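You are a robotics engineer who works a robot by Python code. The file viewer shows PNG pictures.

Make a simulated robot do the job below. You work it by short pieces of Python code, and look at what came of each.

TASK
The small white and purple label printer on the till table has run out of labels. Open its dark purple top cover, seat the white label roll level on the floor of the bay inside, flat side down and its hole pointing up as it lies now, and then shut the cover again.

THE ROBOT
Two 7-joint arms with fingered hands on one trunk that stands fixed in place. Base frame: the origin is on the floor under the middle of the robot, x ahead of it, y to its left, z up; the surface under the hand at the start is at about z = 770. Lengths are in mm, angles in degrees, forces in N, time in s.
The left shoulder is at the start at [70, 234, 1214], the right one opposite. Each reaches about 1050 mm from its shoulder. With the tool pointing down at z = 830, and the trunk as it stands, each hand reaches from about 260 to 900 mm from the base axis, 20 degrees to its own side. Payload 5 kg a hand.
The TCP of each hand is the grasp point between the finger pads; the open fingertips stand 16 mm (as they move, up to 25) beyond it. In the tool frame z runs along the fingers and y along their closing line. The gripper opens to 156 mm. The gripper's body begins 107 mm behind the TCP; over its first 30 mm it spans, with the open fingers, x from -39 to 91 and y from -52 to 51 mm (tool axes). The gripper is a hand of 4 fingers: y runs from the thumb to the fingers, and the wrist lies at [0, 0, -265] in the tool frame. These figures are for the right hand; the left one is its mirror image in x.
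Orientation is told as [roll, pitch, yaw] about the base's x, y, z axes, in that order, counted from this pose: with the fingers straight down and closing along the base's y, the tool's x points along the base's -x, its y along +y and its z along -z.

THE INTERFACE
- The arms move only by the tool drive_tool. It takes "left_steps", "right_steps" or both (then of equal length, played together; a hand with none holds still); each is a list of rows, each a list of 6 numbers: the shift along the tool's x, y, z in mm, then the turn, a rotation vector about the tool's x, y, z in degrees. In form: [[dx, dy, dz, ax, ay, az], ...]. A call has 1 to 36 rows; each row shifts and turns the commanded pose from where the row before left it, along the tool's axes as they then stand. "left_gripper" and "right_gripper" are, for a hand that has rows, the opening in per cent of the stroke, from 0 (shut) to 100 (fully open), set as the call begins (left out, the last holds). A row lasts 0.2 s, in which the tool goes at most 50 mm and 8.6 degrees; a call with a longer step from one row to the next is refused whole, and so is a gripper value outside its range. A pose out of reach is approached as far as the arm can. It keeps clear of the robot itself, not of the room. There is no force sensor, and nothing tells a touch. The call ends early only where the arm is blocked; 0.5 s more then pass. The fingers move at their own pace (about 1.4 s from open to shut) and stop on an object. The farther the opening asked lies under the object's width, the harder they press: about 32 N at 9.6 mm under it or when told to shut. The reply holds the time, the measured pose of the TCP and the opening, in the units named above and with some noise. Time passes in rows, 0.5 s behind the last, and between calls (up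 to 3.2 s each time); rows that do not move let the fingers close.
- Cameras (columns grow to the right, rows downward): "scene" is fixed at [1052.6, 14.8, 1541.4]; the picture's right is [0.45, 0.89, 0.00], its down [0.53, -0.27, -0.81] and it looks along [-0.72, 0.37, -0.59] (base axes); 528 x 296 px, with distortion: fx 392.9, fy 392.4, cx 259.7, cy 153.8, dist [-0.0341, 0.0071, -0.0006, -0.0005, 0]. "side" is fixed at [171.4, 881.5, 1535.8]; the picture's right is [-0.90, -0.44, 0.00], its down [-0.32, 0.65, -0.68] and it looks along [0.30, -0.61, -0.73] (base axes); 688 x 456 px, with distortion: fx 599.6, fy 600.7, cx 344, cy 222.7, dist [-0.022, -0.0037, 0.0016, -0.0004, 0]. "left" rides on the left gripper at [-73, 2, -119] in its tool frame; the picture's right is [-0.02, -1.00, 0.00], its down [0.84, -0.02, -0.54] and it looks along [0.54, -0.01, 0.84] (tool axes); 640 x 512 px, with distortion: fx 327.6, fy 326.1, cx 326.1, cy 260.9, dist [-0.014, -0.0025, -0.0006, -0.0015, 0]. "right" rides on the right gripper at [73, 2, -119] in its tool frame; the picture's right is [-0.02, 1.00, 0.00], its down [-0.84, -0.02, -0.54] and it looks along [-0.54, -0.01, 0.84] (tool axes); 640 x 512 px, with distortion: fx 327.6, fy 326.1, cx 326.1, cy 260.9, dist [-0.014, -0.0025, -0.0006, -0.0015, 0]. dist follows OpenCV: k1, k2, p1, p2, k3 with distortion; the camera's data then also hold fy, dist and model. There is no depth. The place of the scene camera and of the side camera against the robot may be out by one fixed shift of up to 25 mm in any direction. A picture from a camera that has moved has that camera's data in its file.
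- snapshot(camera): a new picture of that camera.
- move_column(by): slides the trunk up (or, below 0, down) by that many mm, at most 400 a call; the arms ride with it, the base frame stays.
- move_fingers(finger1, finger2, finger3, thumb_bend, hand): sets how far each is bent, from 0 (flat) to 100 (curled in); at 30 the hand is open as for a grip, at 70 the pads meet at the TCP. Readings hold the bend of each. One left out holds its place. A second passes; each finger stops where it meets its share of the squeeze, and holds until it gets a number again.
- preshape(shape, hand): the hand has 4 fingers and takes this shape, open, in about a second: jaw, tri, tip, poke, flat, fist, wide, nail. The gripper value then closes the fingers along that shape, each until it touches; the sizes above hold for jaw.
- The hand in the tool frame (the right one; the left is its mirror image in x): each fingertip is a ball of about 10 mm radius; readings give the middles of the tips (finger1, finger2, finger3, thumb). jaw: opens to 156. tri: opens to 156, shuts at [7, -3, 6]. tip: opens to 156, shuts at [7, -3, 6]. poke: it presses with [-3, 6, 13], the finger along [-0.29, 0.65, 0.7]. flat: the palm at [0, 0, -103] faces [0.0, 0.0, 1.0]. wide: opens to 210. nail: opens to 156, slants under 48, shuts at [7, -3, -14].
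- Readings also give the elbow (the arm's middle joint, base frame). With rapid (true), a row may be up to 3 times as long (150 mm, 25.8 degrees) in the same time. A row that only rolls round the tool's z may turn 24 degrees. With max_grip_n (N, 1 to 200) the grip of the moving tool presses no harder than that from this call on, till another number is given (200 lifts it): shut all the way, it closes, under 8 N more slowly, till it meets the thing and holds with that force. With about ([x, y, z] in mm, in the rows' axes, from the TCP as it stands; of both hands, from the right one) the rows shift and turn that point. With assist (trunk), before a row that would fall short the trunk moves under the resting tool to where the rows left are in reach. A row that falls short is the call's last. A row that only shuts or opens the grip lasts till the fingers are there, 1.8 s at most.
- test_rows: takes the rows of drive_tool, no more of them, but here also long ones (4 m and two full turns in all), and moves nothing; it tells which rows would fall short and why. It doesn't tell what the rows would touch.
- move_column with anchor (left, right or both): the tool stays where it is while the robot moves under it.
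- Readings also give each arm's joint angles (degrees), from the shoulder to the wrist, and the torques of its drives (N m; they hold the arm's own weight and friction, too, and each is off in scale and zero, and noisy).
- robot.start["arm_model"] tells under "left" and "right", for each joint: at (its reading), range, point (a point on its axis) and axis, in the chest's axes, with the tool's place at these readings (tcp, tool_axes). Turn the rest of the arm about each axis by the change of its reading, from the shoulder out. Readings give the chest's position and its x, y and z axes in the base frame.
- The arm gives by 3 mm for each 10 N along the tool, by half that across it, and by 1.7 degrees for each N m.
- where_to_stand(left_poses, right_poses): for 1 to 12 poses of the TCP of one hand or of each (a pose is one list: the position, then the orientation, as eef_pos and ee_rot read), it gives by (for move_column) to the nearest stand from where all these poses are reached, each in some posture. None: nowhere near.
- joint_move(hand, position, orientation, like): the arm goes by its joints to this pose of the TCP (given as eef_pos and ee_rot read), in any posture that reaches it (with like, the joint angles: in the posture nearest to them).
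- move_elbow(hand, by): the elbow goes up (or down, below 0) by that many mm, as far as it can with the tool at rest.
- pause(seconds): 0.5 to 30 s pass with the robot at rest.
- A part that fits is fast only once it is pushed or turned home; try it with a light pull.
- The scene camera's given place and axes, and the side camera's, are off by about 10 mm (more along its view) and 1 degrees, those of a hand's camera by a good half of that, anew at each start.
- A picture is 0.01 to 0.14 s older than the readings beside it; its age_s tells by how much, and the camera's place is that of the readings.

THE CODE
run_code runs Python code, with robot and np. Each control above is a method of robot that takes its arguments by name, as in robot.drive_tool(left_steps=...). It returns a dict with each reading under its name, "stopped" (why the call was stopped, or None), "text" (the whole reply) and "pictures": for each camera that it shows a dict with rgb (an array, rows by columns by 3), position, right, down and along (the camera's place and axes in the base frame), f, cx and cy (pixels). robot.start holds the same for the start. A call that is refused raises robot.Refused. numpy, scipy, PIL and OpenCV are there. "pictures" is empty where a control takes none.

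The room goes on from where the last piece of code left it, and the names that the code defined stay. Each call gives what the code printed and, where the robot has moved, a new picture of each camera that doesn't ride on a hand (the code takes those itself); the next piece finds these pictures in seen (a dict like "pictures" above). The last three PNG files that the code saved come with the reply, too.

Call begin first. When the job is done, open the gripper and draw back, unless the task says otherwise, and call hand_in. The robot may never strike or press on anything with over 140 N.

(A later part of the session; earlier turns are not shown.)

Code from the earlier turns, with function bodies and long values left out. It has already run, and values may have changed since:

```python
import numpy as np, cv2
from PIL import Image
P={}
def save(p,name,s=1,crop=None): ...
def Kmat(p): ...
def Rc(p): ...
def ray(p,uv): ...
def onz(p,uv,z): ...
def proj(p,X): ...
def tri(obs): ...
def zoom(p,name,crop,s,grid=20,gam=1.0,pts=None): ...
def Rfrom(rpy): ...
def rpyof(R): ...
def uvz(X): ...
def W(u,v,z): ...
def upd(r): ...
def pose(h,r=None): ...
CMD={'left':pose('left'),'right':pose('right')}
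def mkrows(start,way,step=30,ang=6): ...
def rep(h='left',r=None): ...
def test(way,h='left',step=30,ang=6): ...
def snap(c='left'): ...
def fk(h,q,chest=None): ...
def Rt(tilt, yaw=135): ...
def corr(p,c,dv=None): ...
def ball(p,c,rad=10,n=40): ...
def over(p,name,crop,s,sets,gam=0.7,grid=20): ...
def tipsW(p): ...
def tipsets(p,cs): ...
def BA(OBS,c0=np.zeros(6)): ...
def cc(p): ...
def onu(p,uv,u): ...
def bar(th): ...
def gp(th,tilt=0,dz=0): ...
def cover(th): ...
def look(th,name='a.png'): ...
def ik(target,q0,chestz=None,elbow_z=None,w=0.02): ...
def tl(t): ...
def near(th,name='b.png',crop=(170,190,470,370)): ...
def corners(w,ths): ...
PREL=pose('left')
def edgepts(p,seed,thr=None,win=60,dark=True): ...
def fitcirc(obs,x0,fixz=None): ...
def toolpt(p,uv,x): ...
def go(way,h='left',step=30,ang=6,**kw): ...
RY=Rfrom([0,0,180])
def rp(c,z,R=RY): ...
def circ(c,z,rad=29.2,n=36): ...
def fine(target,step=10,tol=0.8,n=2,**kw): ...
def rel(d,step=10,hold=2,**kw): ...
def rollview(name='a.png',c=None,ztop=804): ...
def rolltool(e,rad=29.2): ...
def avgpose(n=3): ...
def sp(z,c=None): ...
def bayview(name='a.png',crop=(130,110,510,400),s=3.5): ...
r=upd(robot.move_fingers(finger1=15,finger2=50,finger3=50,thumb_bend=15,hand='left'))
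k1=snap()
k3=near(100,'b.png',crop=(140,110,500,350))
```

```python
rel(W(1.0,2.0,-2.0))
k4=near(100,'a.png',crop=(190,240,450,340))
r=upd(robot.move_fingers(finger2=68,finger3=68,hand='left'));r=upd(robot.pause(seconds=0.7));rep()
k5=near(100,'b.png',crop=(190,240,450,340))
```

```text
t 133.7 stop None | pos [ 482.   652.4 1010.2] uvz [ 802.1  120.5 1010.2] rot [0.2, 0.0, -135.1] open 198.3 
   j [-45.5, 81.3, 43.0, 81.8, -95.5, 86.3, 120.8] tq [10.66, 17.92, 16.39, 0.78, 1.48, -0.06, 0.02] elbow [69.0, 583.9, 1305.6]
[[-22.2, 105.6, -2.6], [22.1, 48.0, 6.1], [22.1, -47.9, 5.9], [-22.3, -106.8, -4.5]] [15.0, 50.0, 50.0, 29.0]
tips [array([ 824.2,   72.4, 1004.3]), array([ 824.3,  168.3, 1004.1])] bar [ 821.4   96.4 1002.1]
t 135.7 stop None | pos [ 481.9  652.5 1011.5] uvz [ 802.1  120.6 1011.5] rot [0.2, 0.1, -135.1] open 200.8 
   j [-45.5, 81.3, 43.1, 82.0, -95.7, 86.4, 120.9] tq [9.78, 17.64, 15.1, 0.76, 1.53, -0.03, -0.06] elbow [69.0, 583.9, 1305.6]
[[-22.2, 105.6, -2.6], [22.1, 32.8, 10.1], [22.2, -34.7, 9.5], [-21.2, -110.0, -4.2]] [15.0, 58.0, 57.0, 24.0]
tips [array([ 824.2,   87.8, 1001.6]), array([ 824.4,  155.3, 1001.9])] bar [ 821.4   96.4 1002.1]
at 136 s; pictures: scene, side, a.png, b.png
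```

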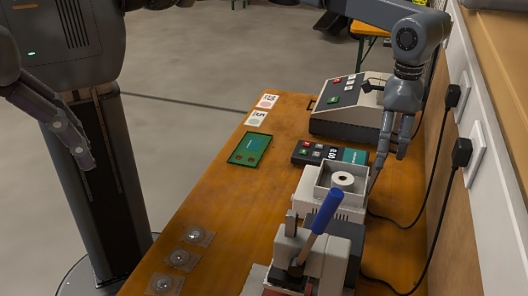

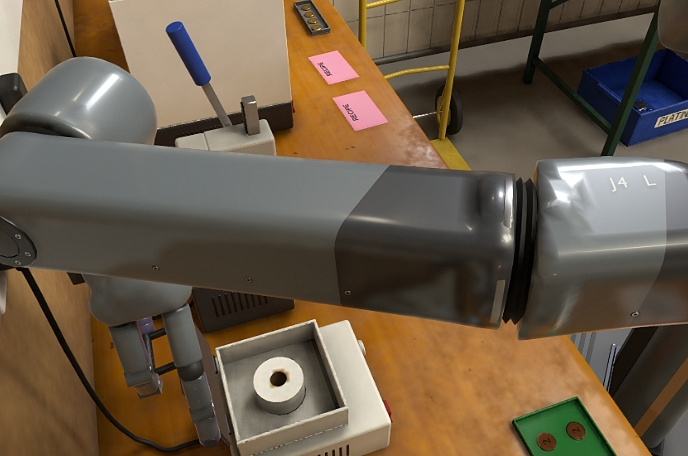

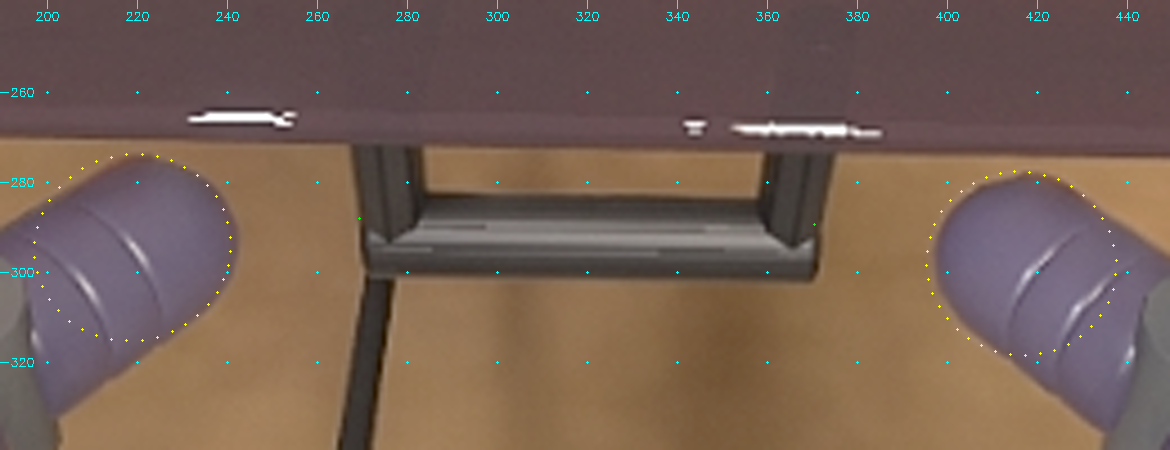

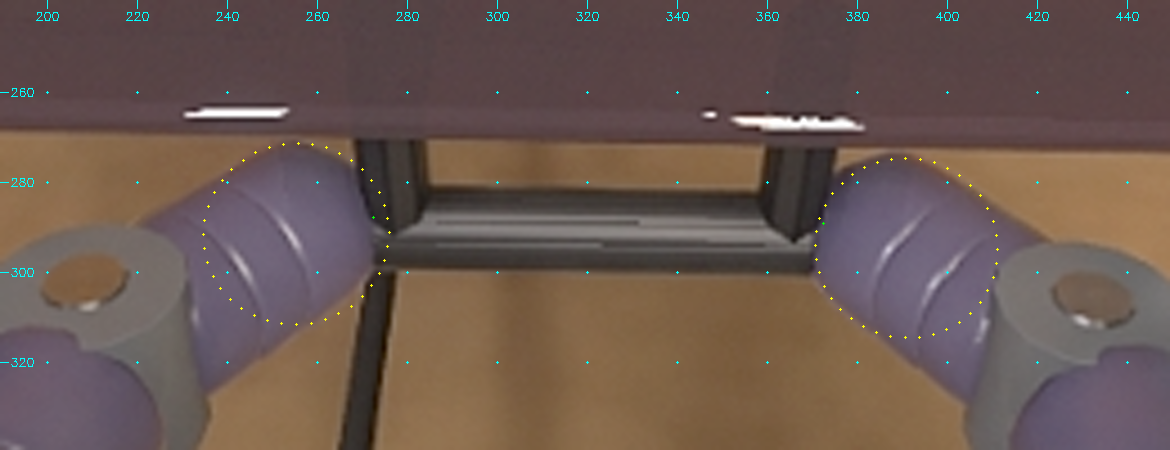

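```python
H=np.array([769.0,892.0]);B0=np.array([651.0,924.3]);VC=120.7;OFF=np.array([22,0,9.8])
p,R=pose('left');D0=p-gp(100.5)[0];print(D0)
def gq(t): 
    p,R=gp(t,tl(t));return (p+D0*t/100.5,R)
CMD['left']=pose('left')
go([gq(t) for t in np.arange(98,59.9,-2)],frm='cmd')
k6=near(60,'a.png',crop=(150,170,490,350))
```

```text
[ 1.4  1.3 -0.4]
t 140.1 stop None | pos [ 422.2  591.  1020.6] uvz [ 716.4  119.4 1020.6] rot [0.1, 0.2, -135.1] open 200.8 
   j [-47.0, 66.8, 52.4, 100.4, -104.9, 95.4, 126.7] tq [6.12, 15.63, 14.88, 2.76, 1.6, -0.25, 0.0] elbow [-0.9, 565.6, 1253.0]
   err [ 0.5 -1.4  0.7] [ 0.1 -0.2 -0.1]
[[-22.2, 105.6, -2.6], [22.1, 32.8, 10.1], [22.2, -34.7, 9.5], [-21.2, -110.0, -4.2]] [15.0, 58.0, 57.0, 24.0]
tips [array([ 738.5,   86.5, 1010.6]), array([ 738.7,  154. , 1011.1])] bar [ 739.4   96.4 1010.9]
at 140 s; pictures: scene, side, a.png
```

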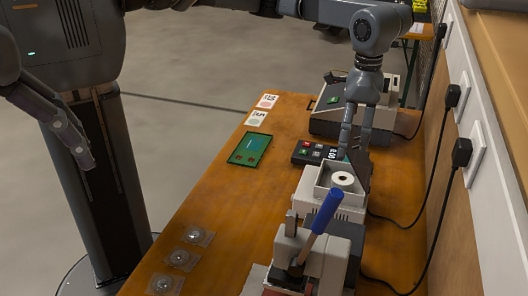

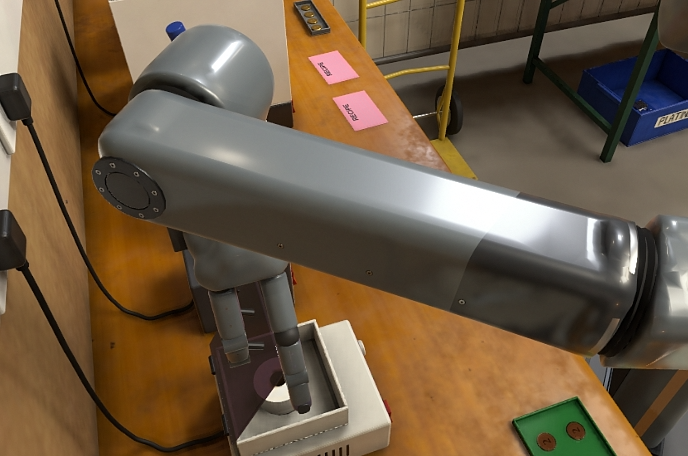

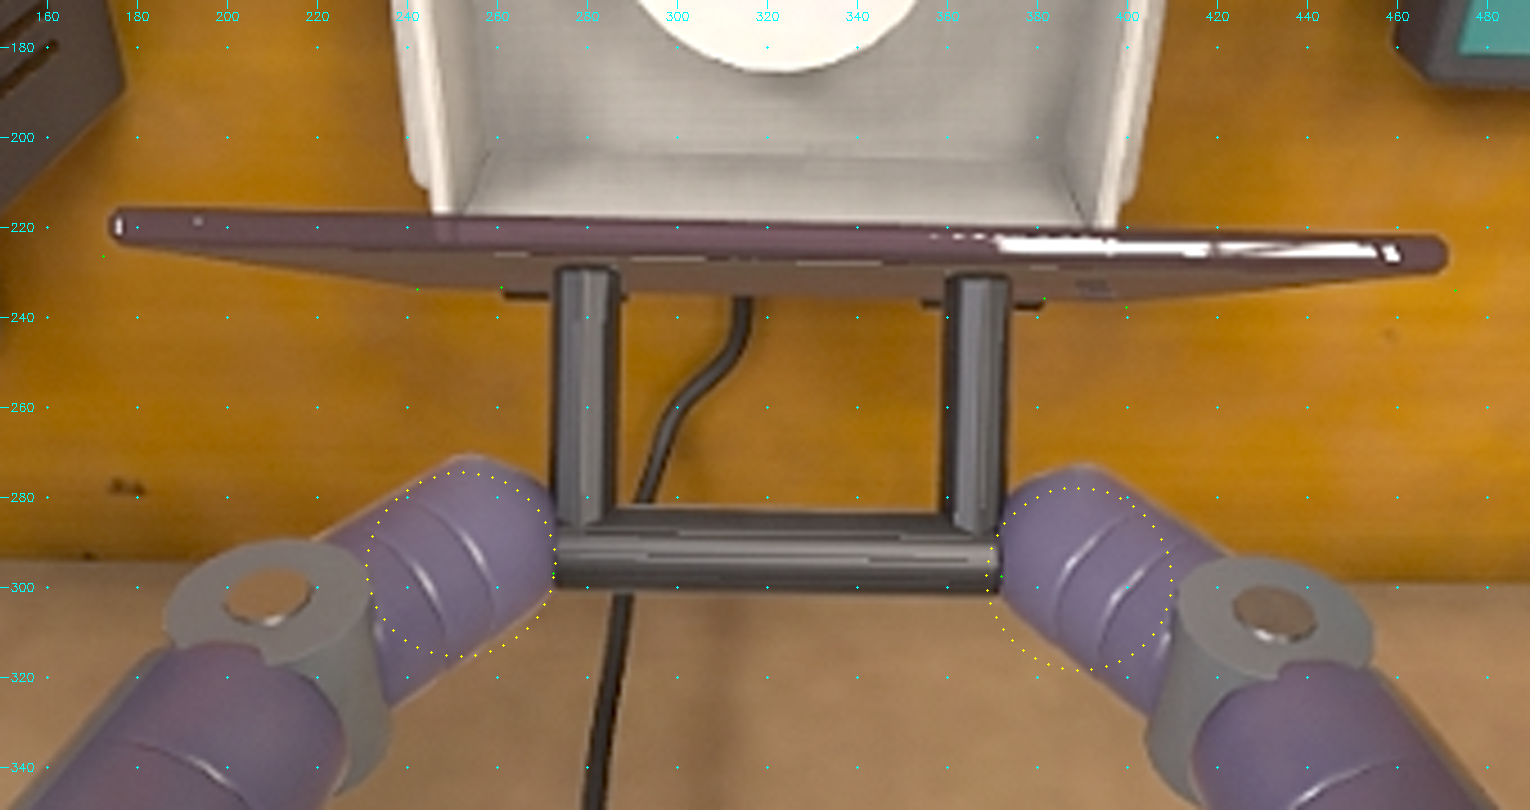

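```python
go([gq(t) for t in np.arange(58,7.9,-2.5)],frm='cmd')
k7=near(8,'a.png',crop=(150,110,490,350))
```

```text
t 144.7 stop None | pos [362.6 532.3 939.6] uvz [632.8 120.  939.6] rot [0.0, 28.3, -135.2] open 200.8 
   j [-53.6, 30.3, 48.4, 133.7, -143.7, 75.2, 129.2] tq [-0.58, 10.11, 11.99, 6.46, 0.68, -0.91, 0.01] elbow [-154.3, 429.2, 1155.4]
   err [ 0.5 -0.5  0.9] [ 0.2 -0.2 -0.2]
[[-22.2, 105.6, -2.6], [22.2, 33.3, 9.4], [22.2, -34.7, 9.5], [-21.2, -110.0, -4.2]] [15.0, 57.0, 57.0, 24.0]
tips [array([656.7,  86.6, 941.8]), array([657. , 154.6, 941.8])] bar [657.1  96.4 941.9]
at 145 s; pictures: scene, side, a.png
```

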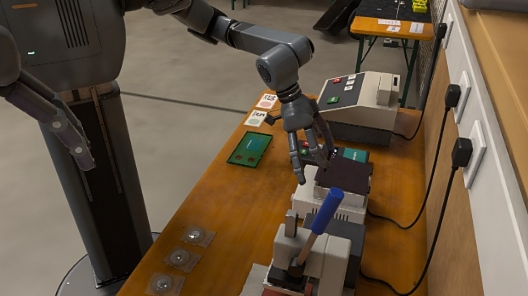

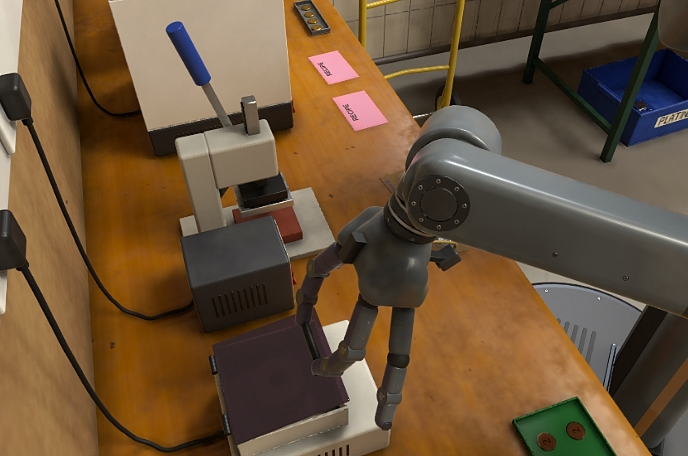

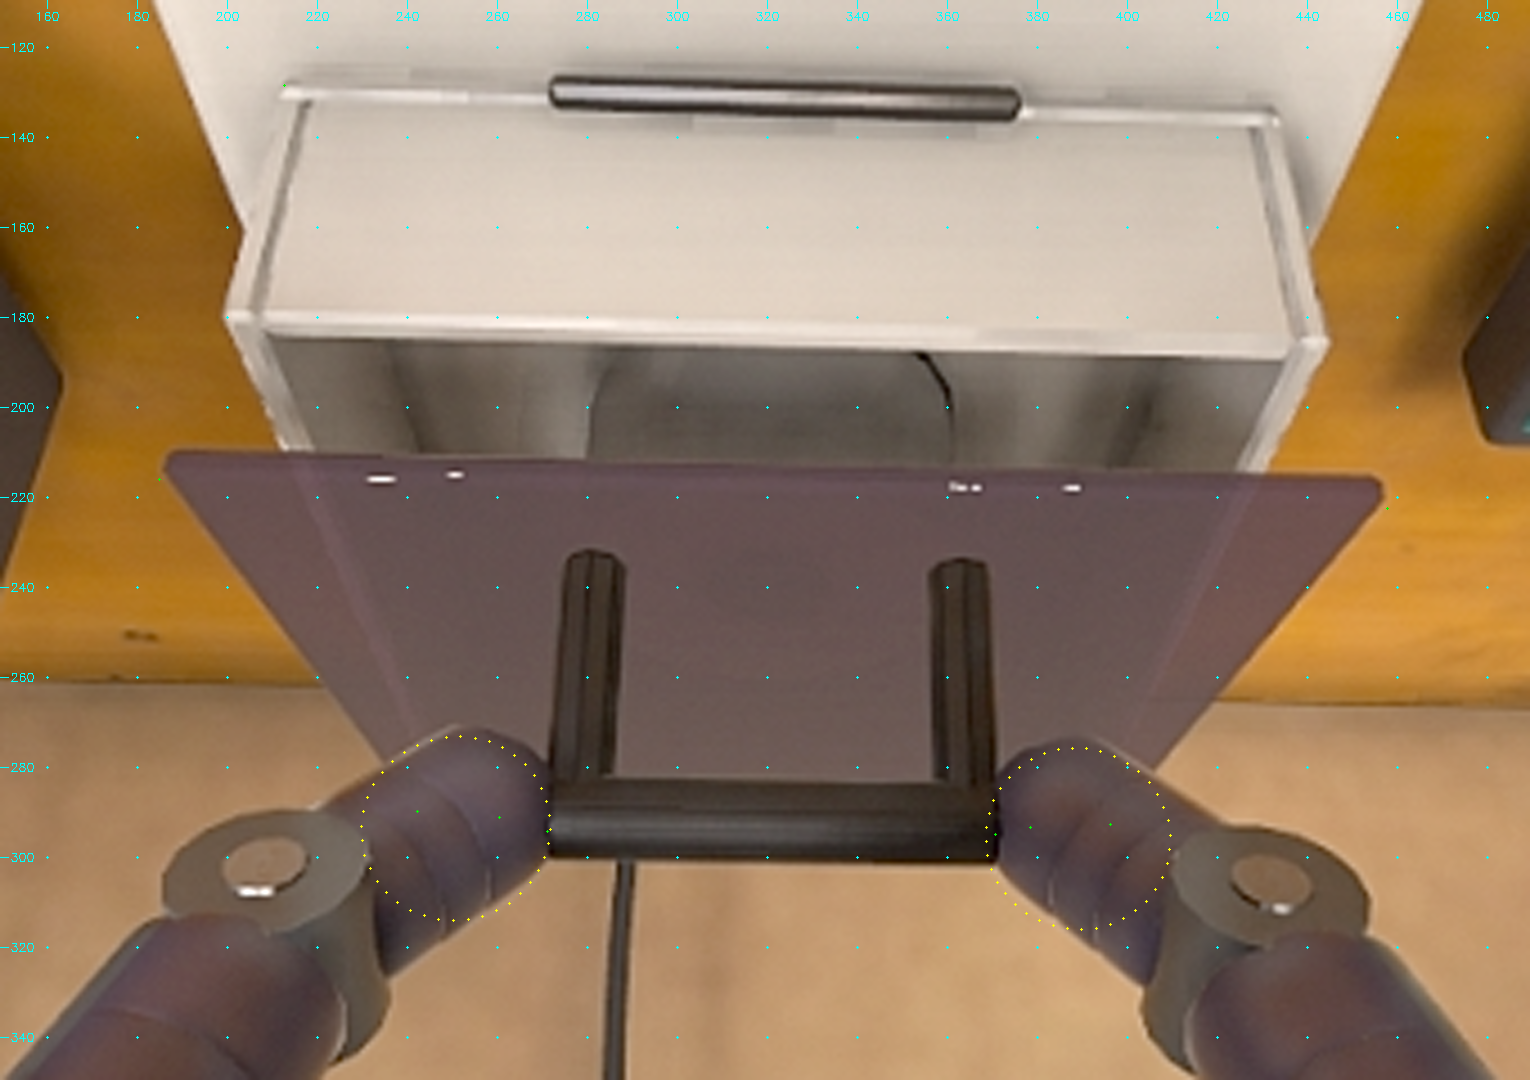

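```python
go([gp(t,29) for t in (6.5,5,3.5,2,1,0)],frm='cmd',hold=2)
k8=near(0,'a.png',crop=(150,110,490,350))
r=upd(robot.move_fingers(finger2=48,finger3=48,hand='left'));r=upd(robot.pause(seconds=1.0));rep()
k9=near(0,'b.png',crop=(150,110,490,350))
```

```text
t 146.4 stop None | pos [359.3 528.2 921.8] uvz [627.6 119.4 921.8] rot [-0.2, 29.1, -135.3] open 200.8 
   j [-54.5, 29.0, 46.2, 133.9, -146.7, 72.7, 129.9] tq [-2.01, 8.84, 11.11, 7.29, 1.09, -0.79, -0.07] elbow [-158.4, 426.6, 1153.8]
   err [ 1.3 -0.5 -0.4] [ 0.2  0.1 -0.2]
[[-22.2, 105.6, -2.6], [22.5, 32.3, 9.6], [22.2, -34.7, 9.5], [-21.2, -110.0, -4.2]] [15.0, 57.0, 57.0, 24.0]
tips [array([651.8,  87. , 924.3]), array([651.7, 154. , 924.4])] bar [651.2  96.4 925.8]
t 148.7 stop None | pos [359.6 528.3 921.4] uvz [627.8 119.3 921.4] rot [-0.3, 29.1, -135.4] open 197.8 
   j [-54.4, 29.0, 46.1, 133.8, -146.7, 72.7, 129.9] tq [-1.83, 9.02, 11.2, 7.33, 1.01, -0.73, -0.06] elbow [-157.3, 423.9, 1156.0]
[[-22.2, 105.6, -2.6], [22.0, 52.3, 5.9], [22.5, -53.0, 6.4], [-21.4, -106.8, -3.3]] [15.0, 48.0, 48.0, 28.0]
tips [array([649.7,  66.9, 926.7]), array([650.8, 172.2, 927. ])] bar [651.2  96.4 925.8]
at 149 s; pictures: scene, side, a.png, b.png
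```

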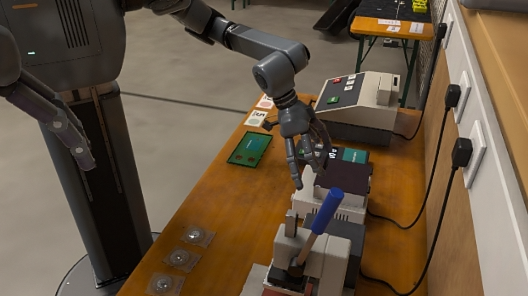

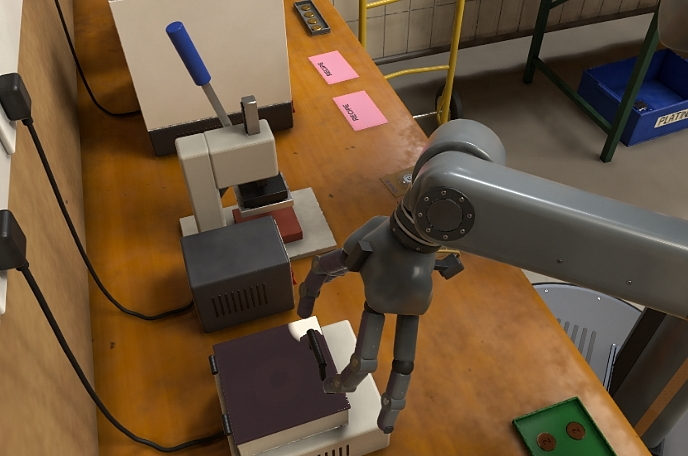

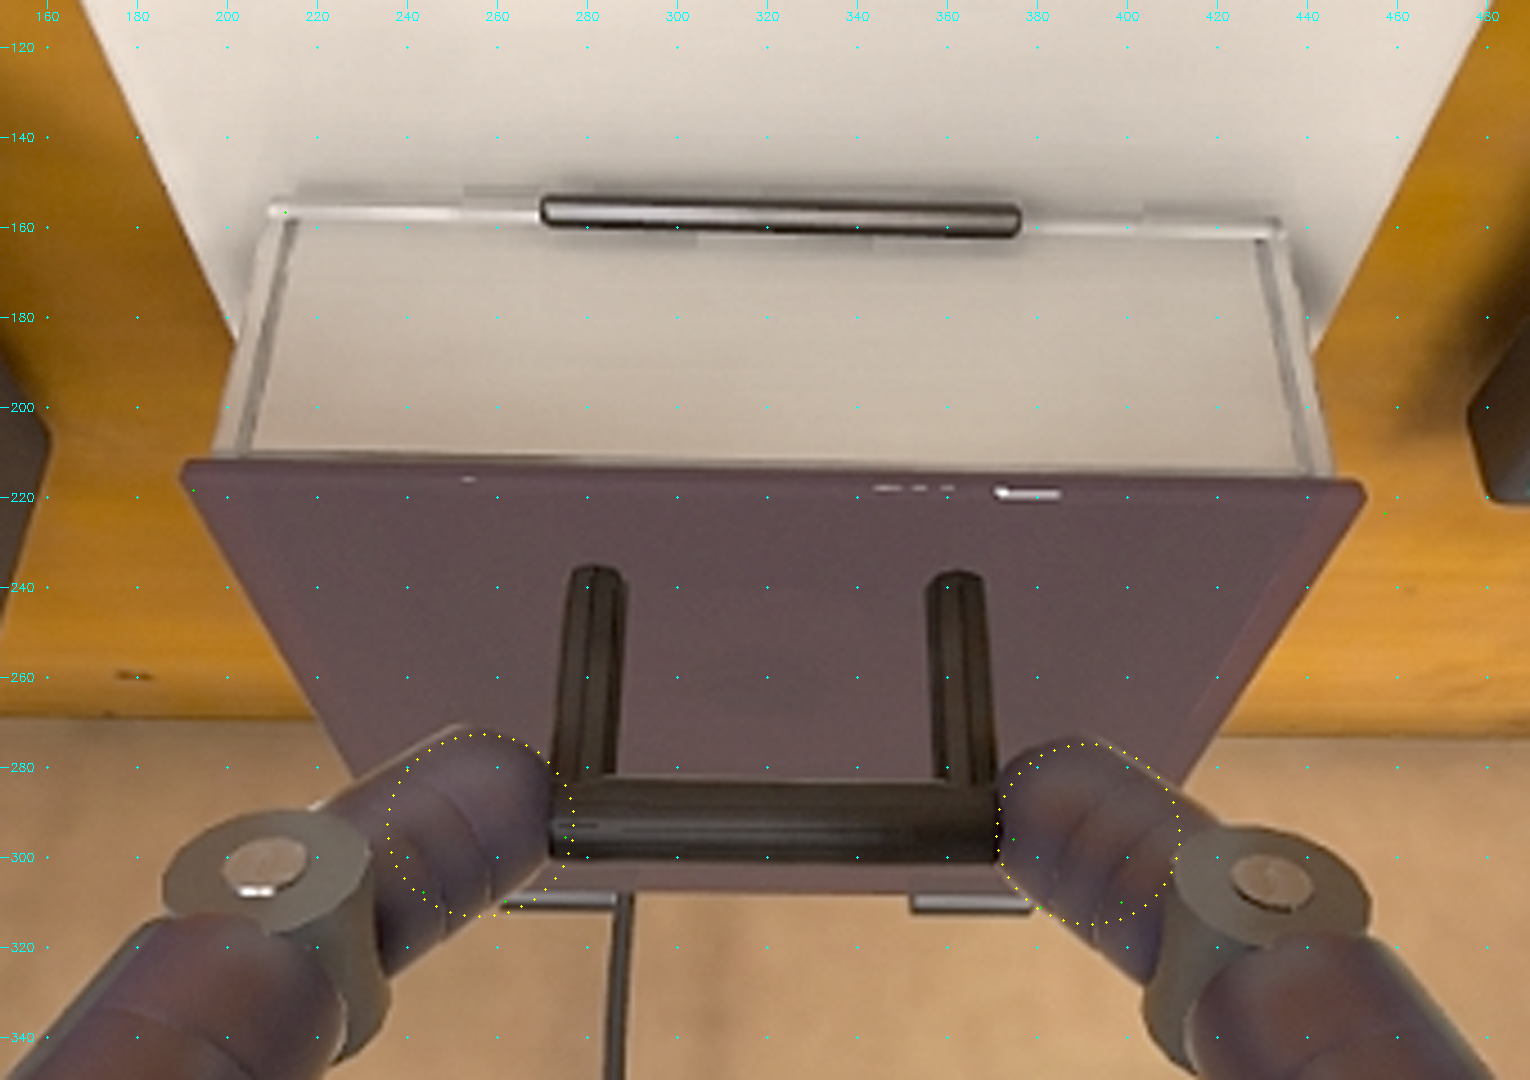

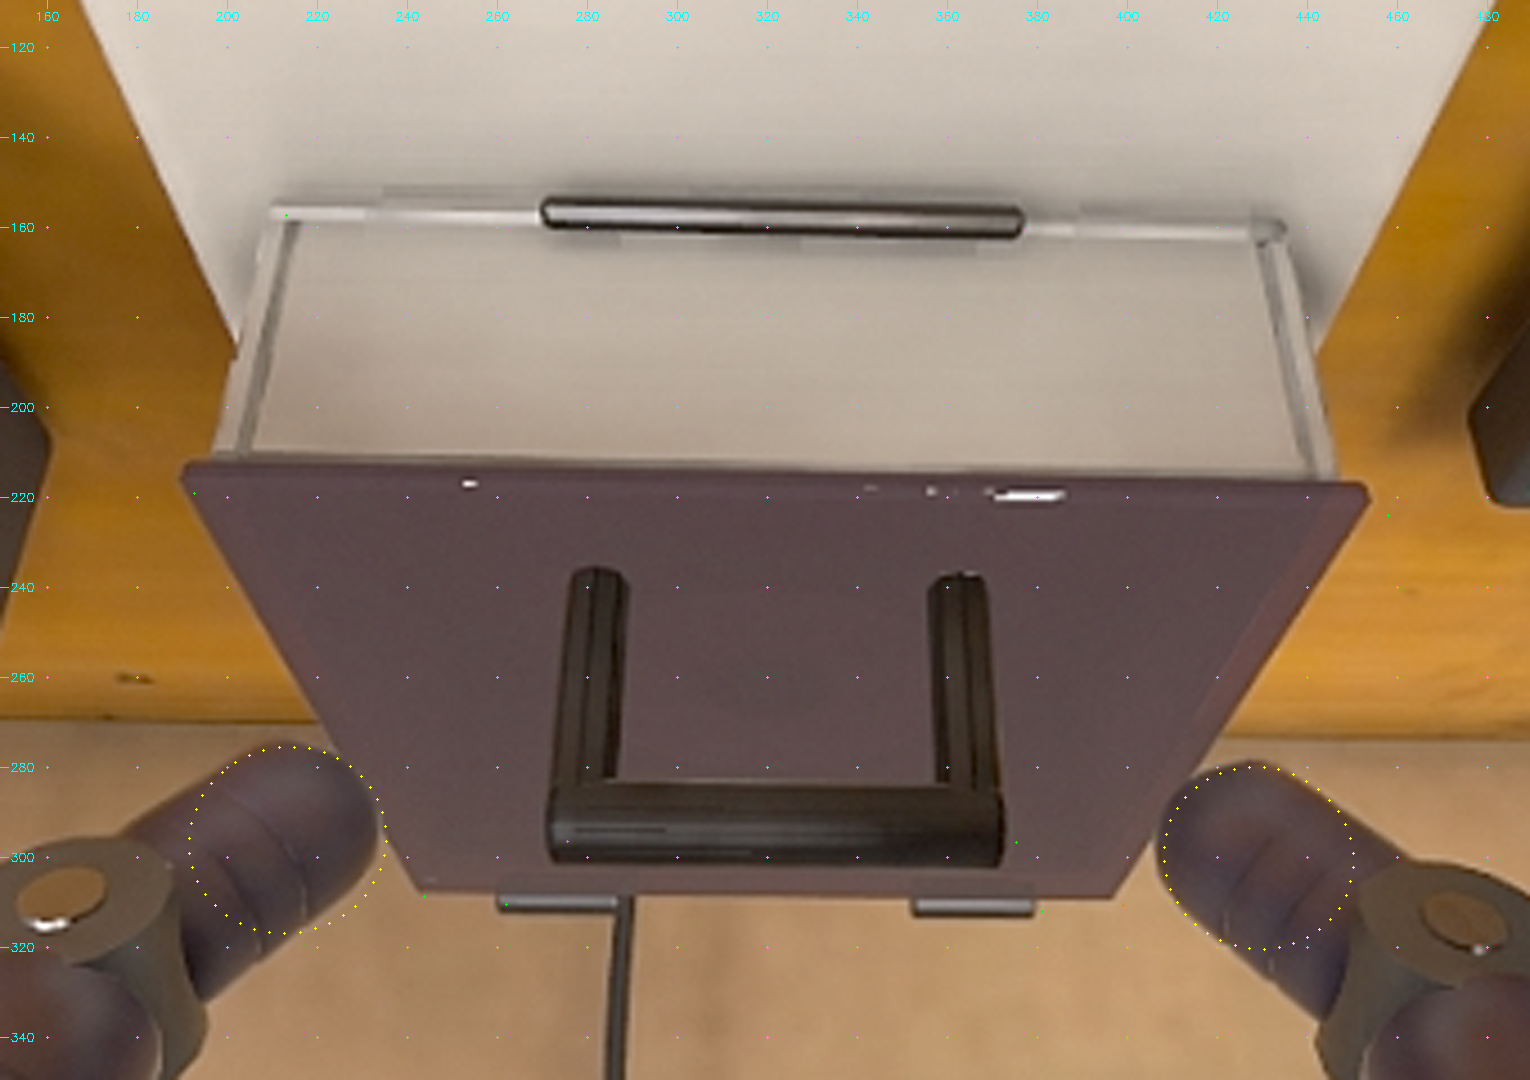

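```python
go([gp(0,29,60),(W(641.6,121,1050),Rt(0,225))],step=18,hold=1)
upd(robot.preshape(shape='jaw',hand='left'))
f1=snap()
over(f1,'a.png',(215,55,430,300),4,[(cc(f1),cover(0),(0,255,0))],gam=0.6)
go([(W(500,140,1080),Rfrom([0,0,200]))],grip=100,hold=2)
fs=snap('side');fc=snap('scene')
Image.fromarray(np.hstack([P['side']['rgb'],fs['rgb']])).save('b.png')
a=np.hstack([P['side']['rgb'][290:456,190:410],fs['rgb'][290:456,190:410]])
Image.fromarray(cv2.resize((255*(a/255.)**0.7).astype(np.uint8),None,fx=3.5,fy=3.5,interpolation=cv2.INTER_CUBIC)).save('c.png')
```

```text
t 151.1 stop None | pos [ 367.4  539.9 1049.8] uvz [ 641.6  122.  1049.8] rot [-0.2, 0.0, -134.8] open 197.8 
   j [-43.0, 54.4, 57.0, 115.2, -110.4, 107.3, 129.4] tq [3.74, 15.17, 14.13, 3.61, 1.38, -0.18, -0.05] elbow [-42.0, 532.3, 1201.3]
   err [-0.7  0.7 -0.2] [0.1 0.1 0.2]
t 153.9 stop None | pos [ 254.6  452.5 1078.7] uvz [ 500.   139.9 1078.7] rot [0.5, 0.1, -160.0] open 155.1 
   j [-53.4, 36.1, 71.4, 138.8, -106.1, 114.1, 106.3] tq [-1.62, 10.5, 10.83, 2.43, 1.46, -0.11, 0.01] elbow [-136.6, 465.8, 1175.2]
   err [ 0.  -0.  -1.3] [-0.4 -0.3 -0. ]
at 154 s; pictures: scene, side, a.png, b.png, c.png
```

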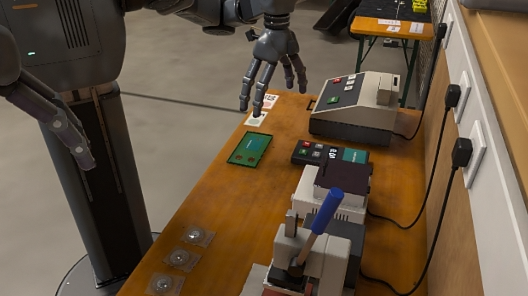

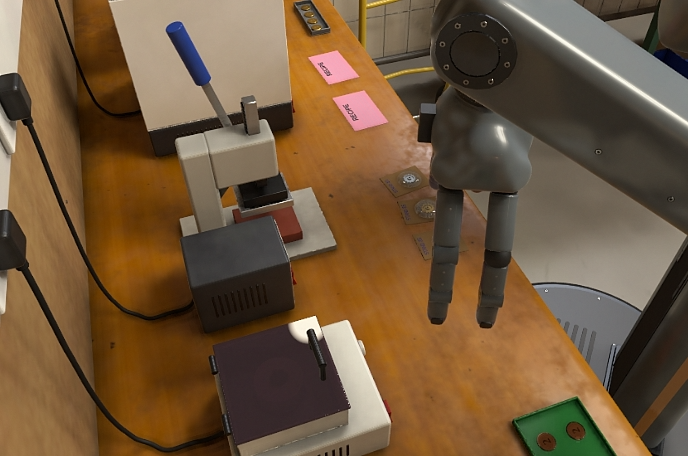

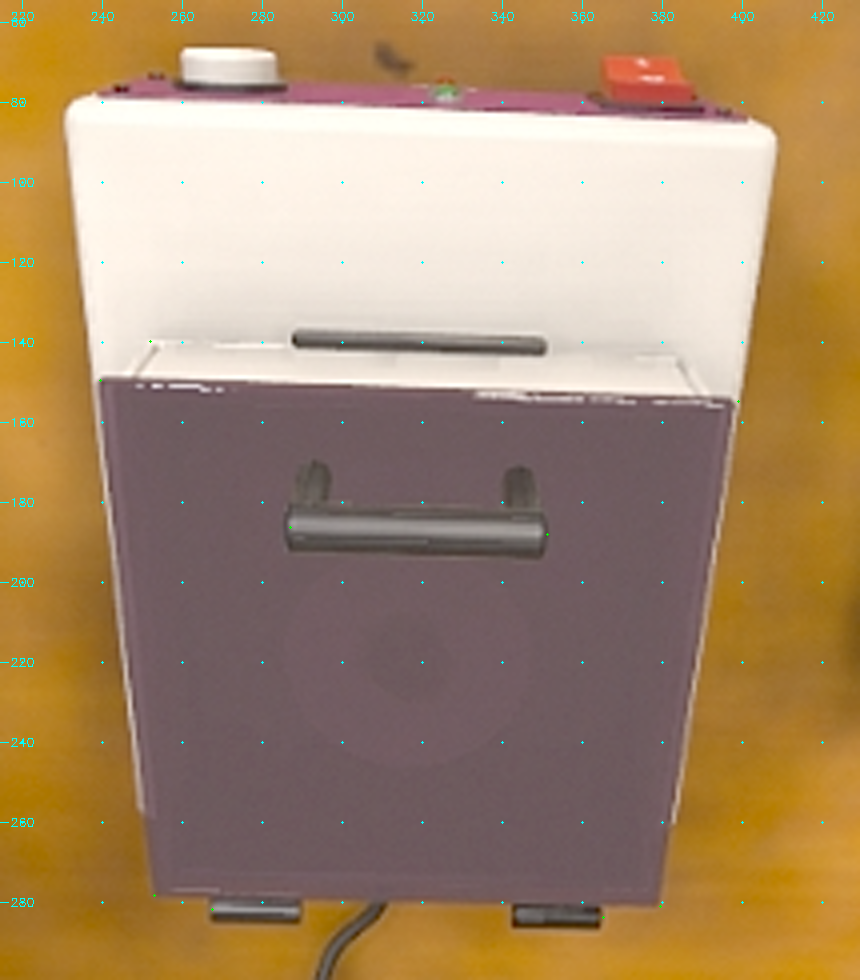

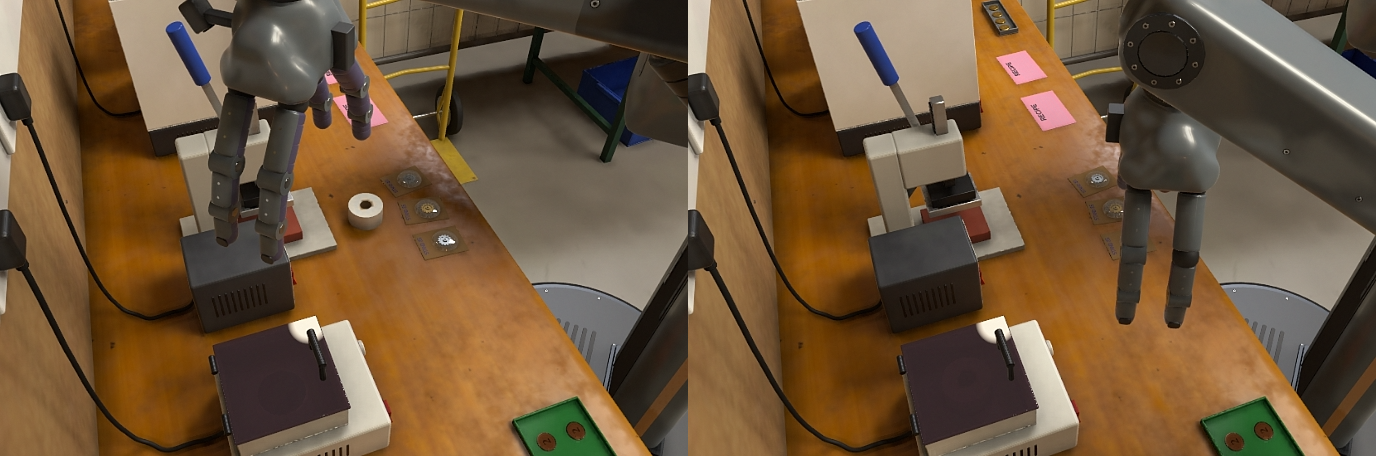

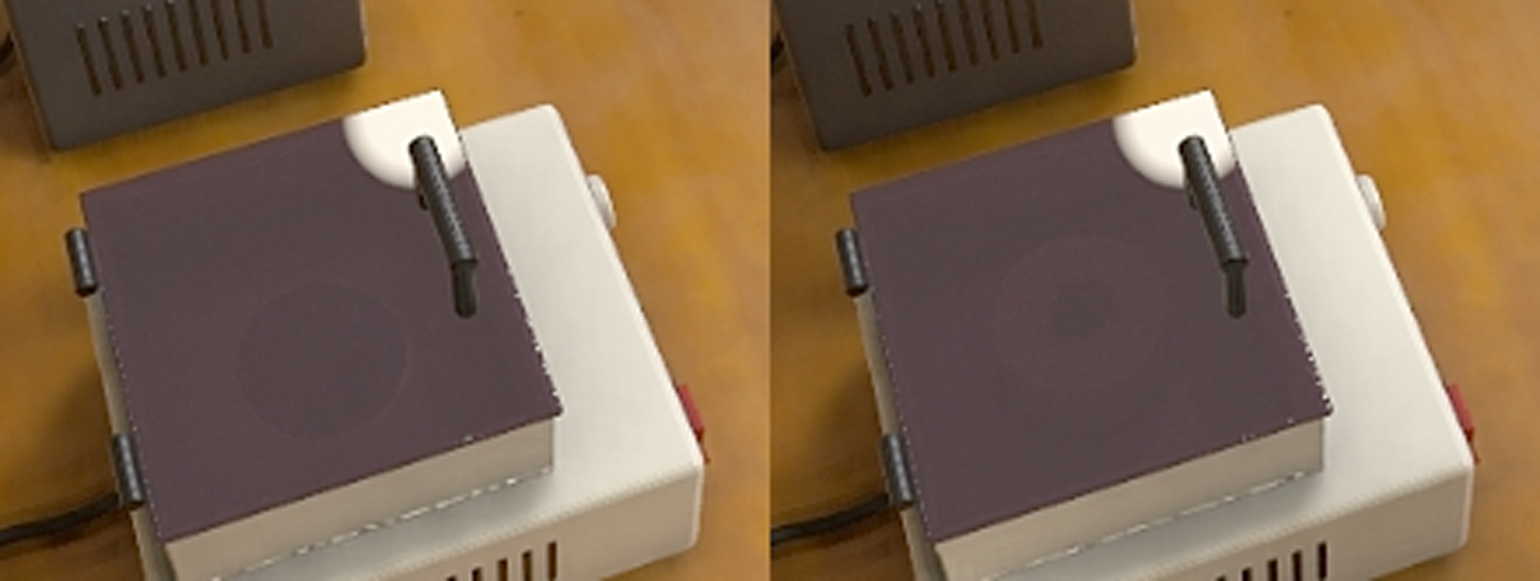

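Request:
hand_in()

```text
Handed in.
```

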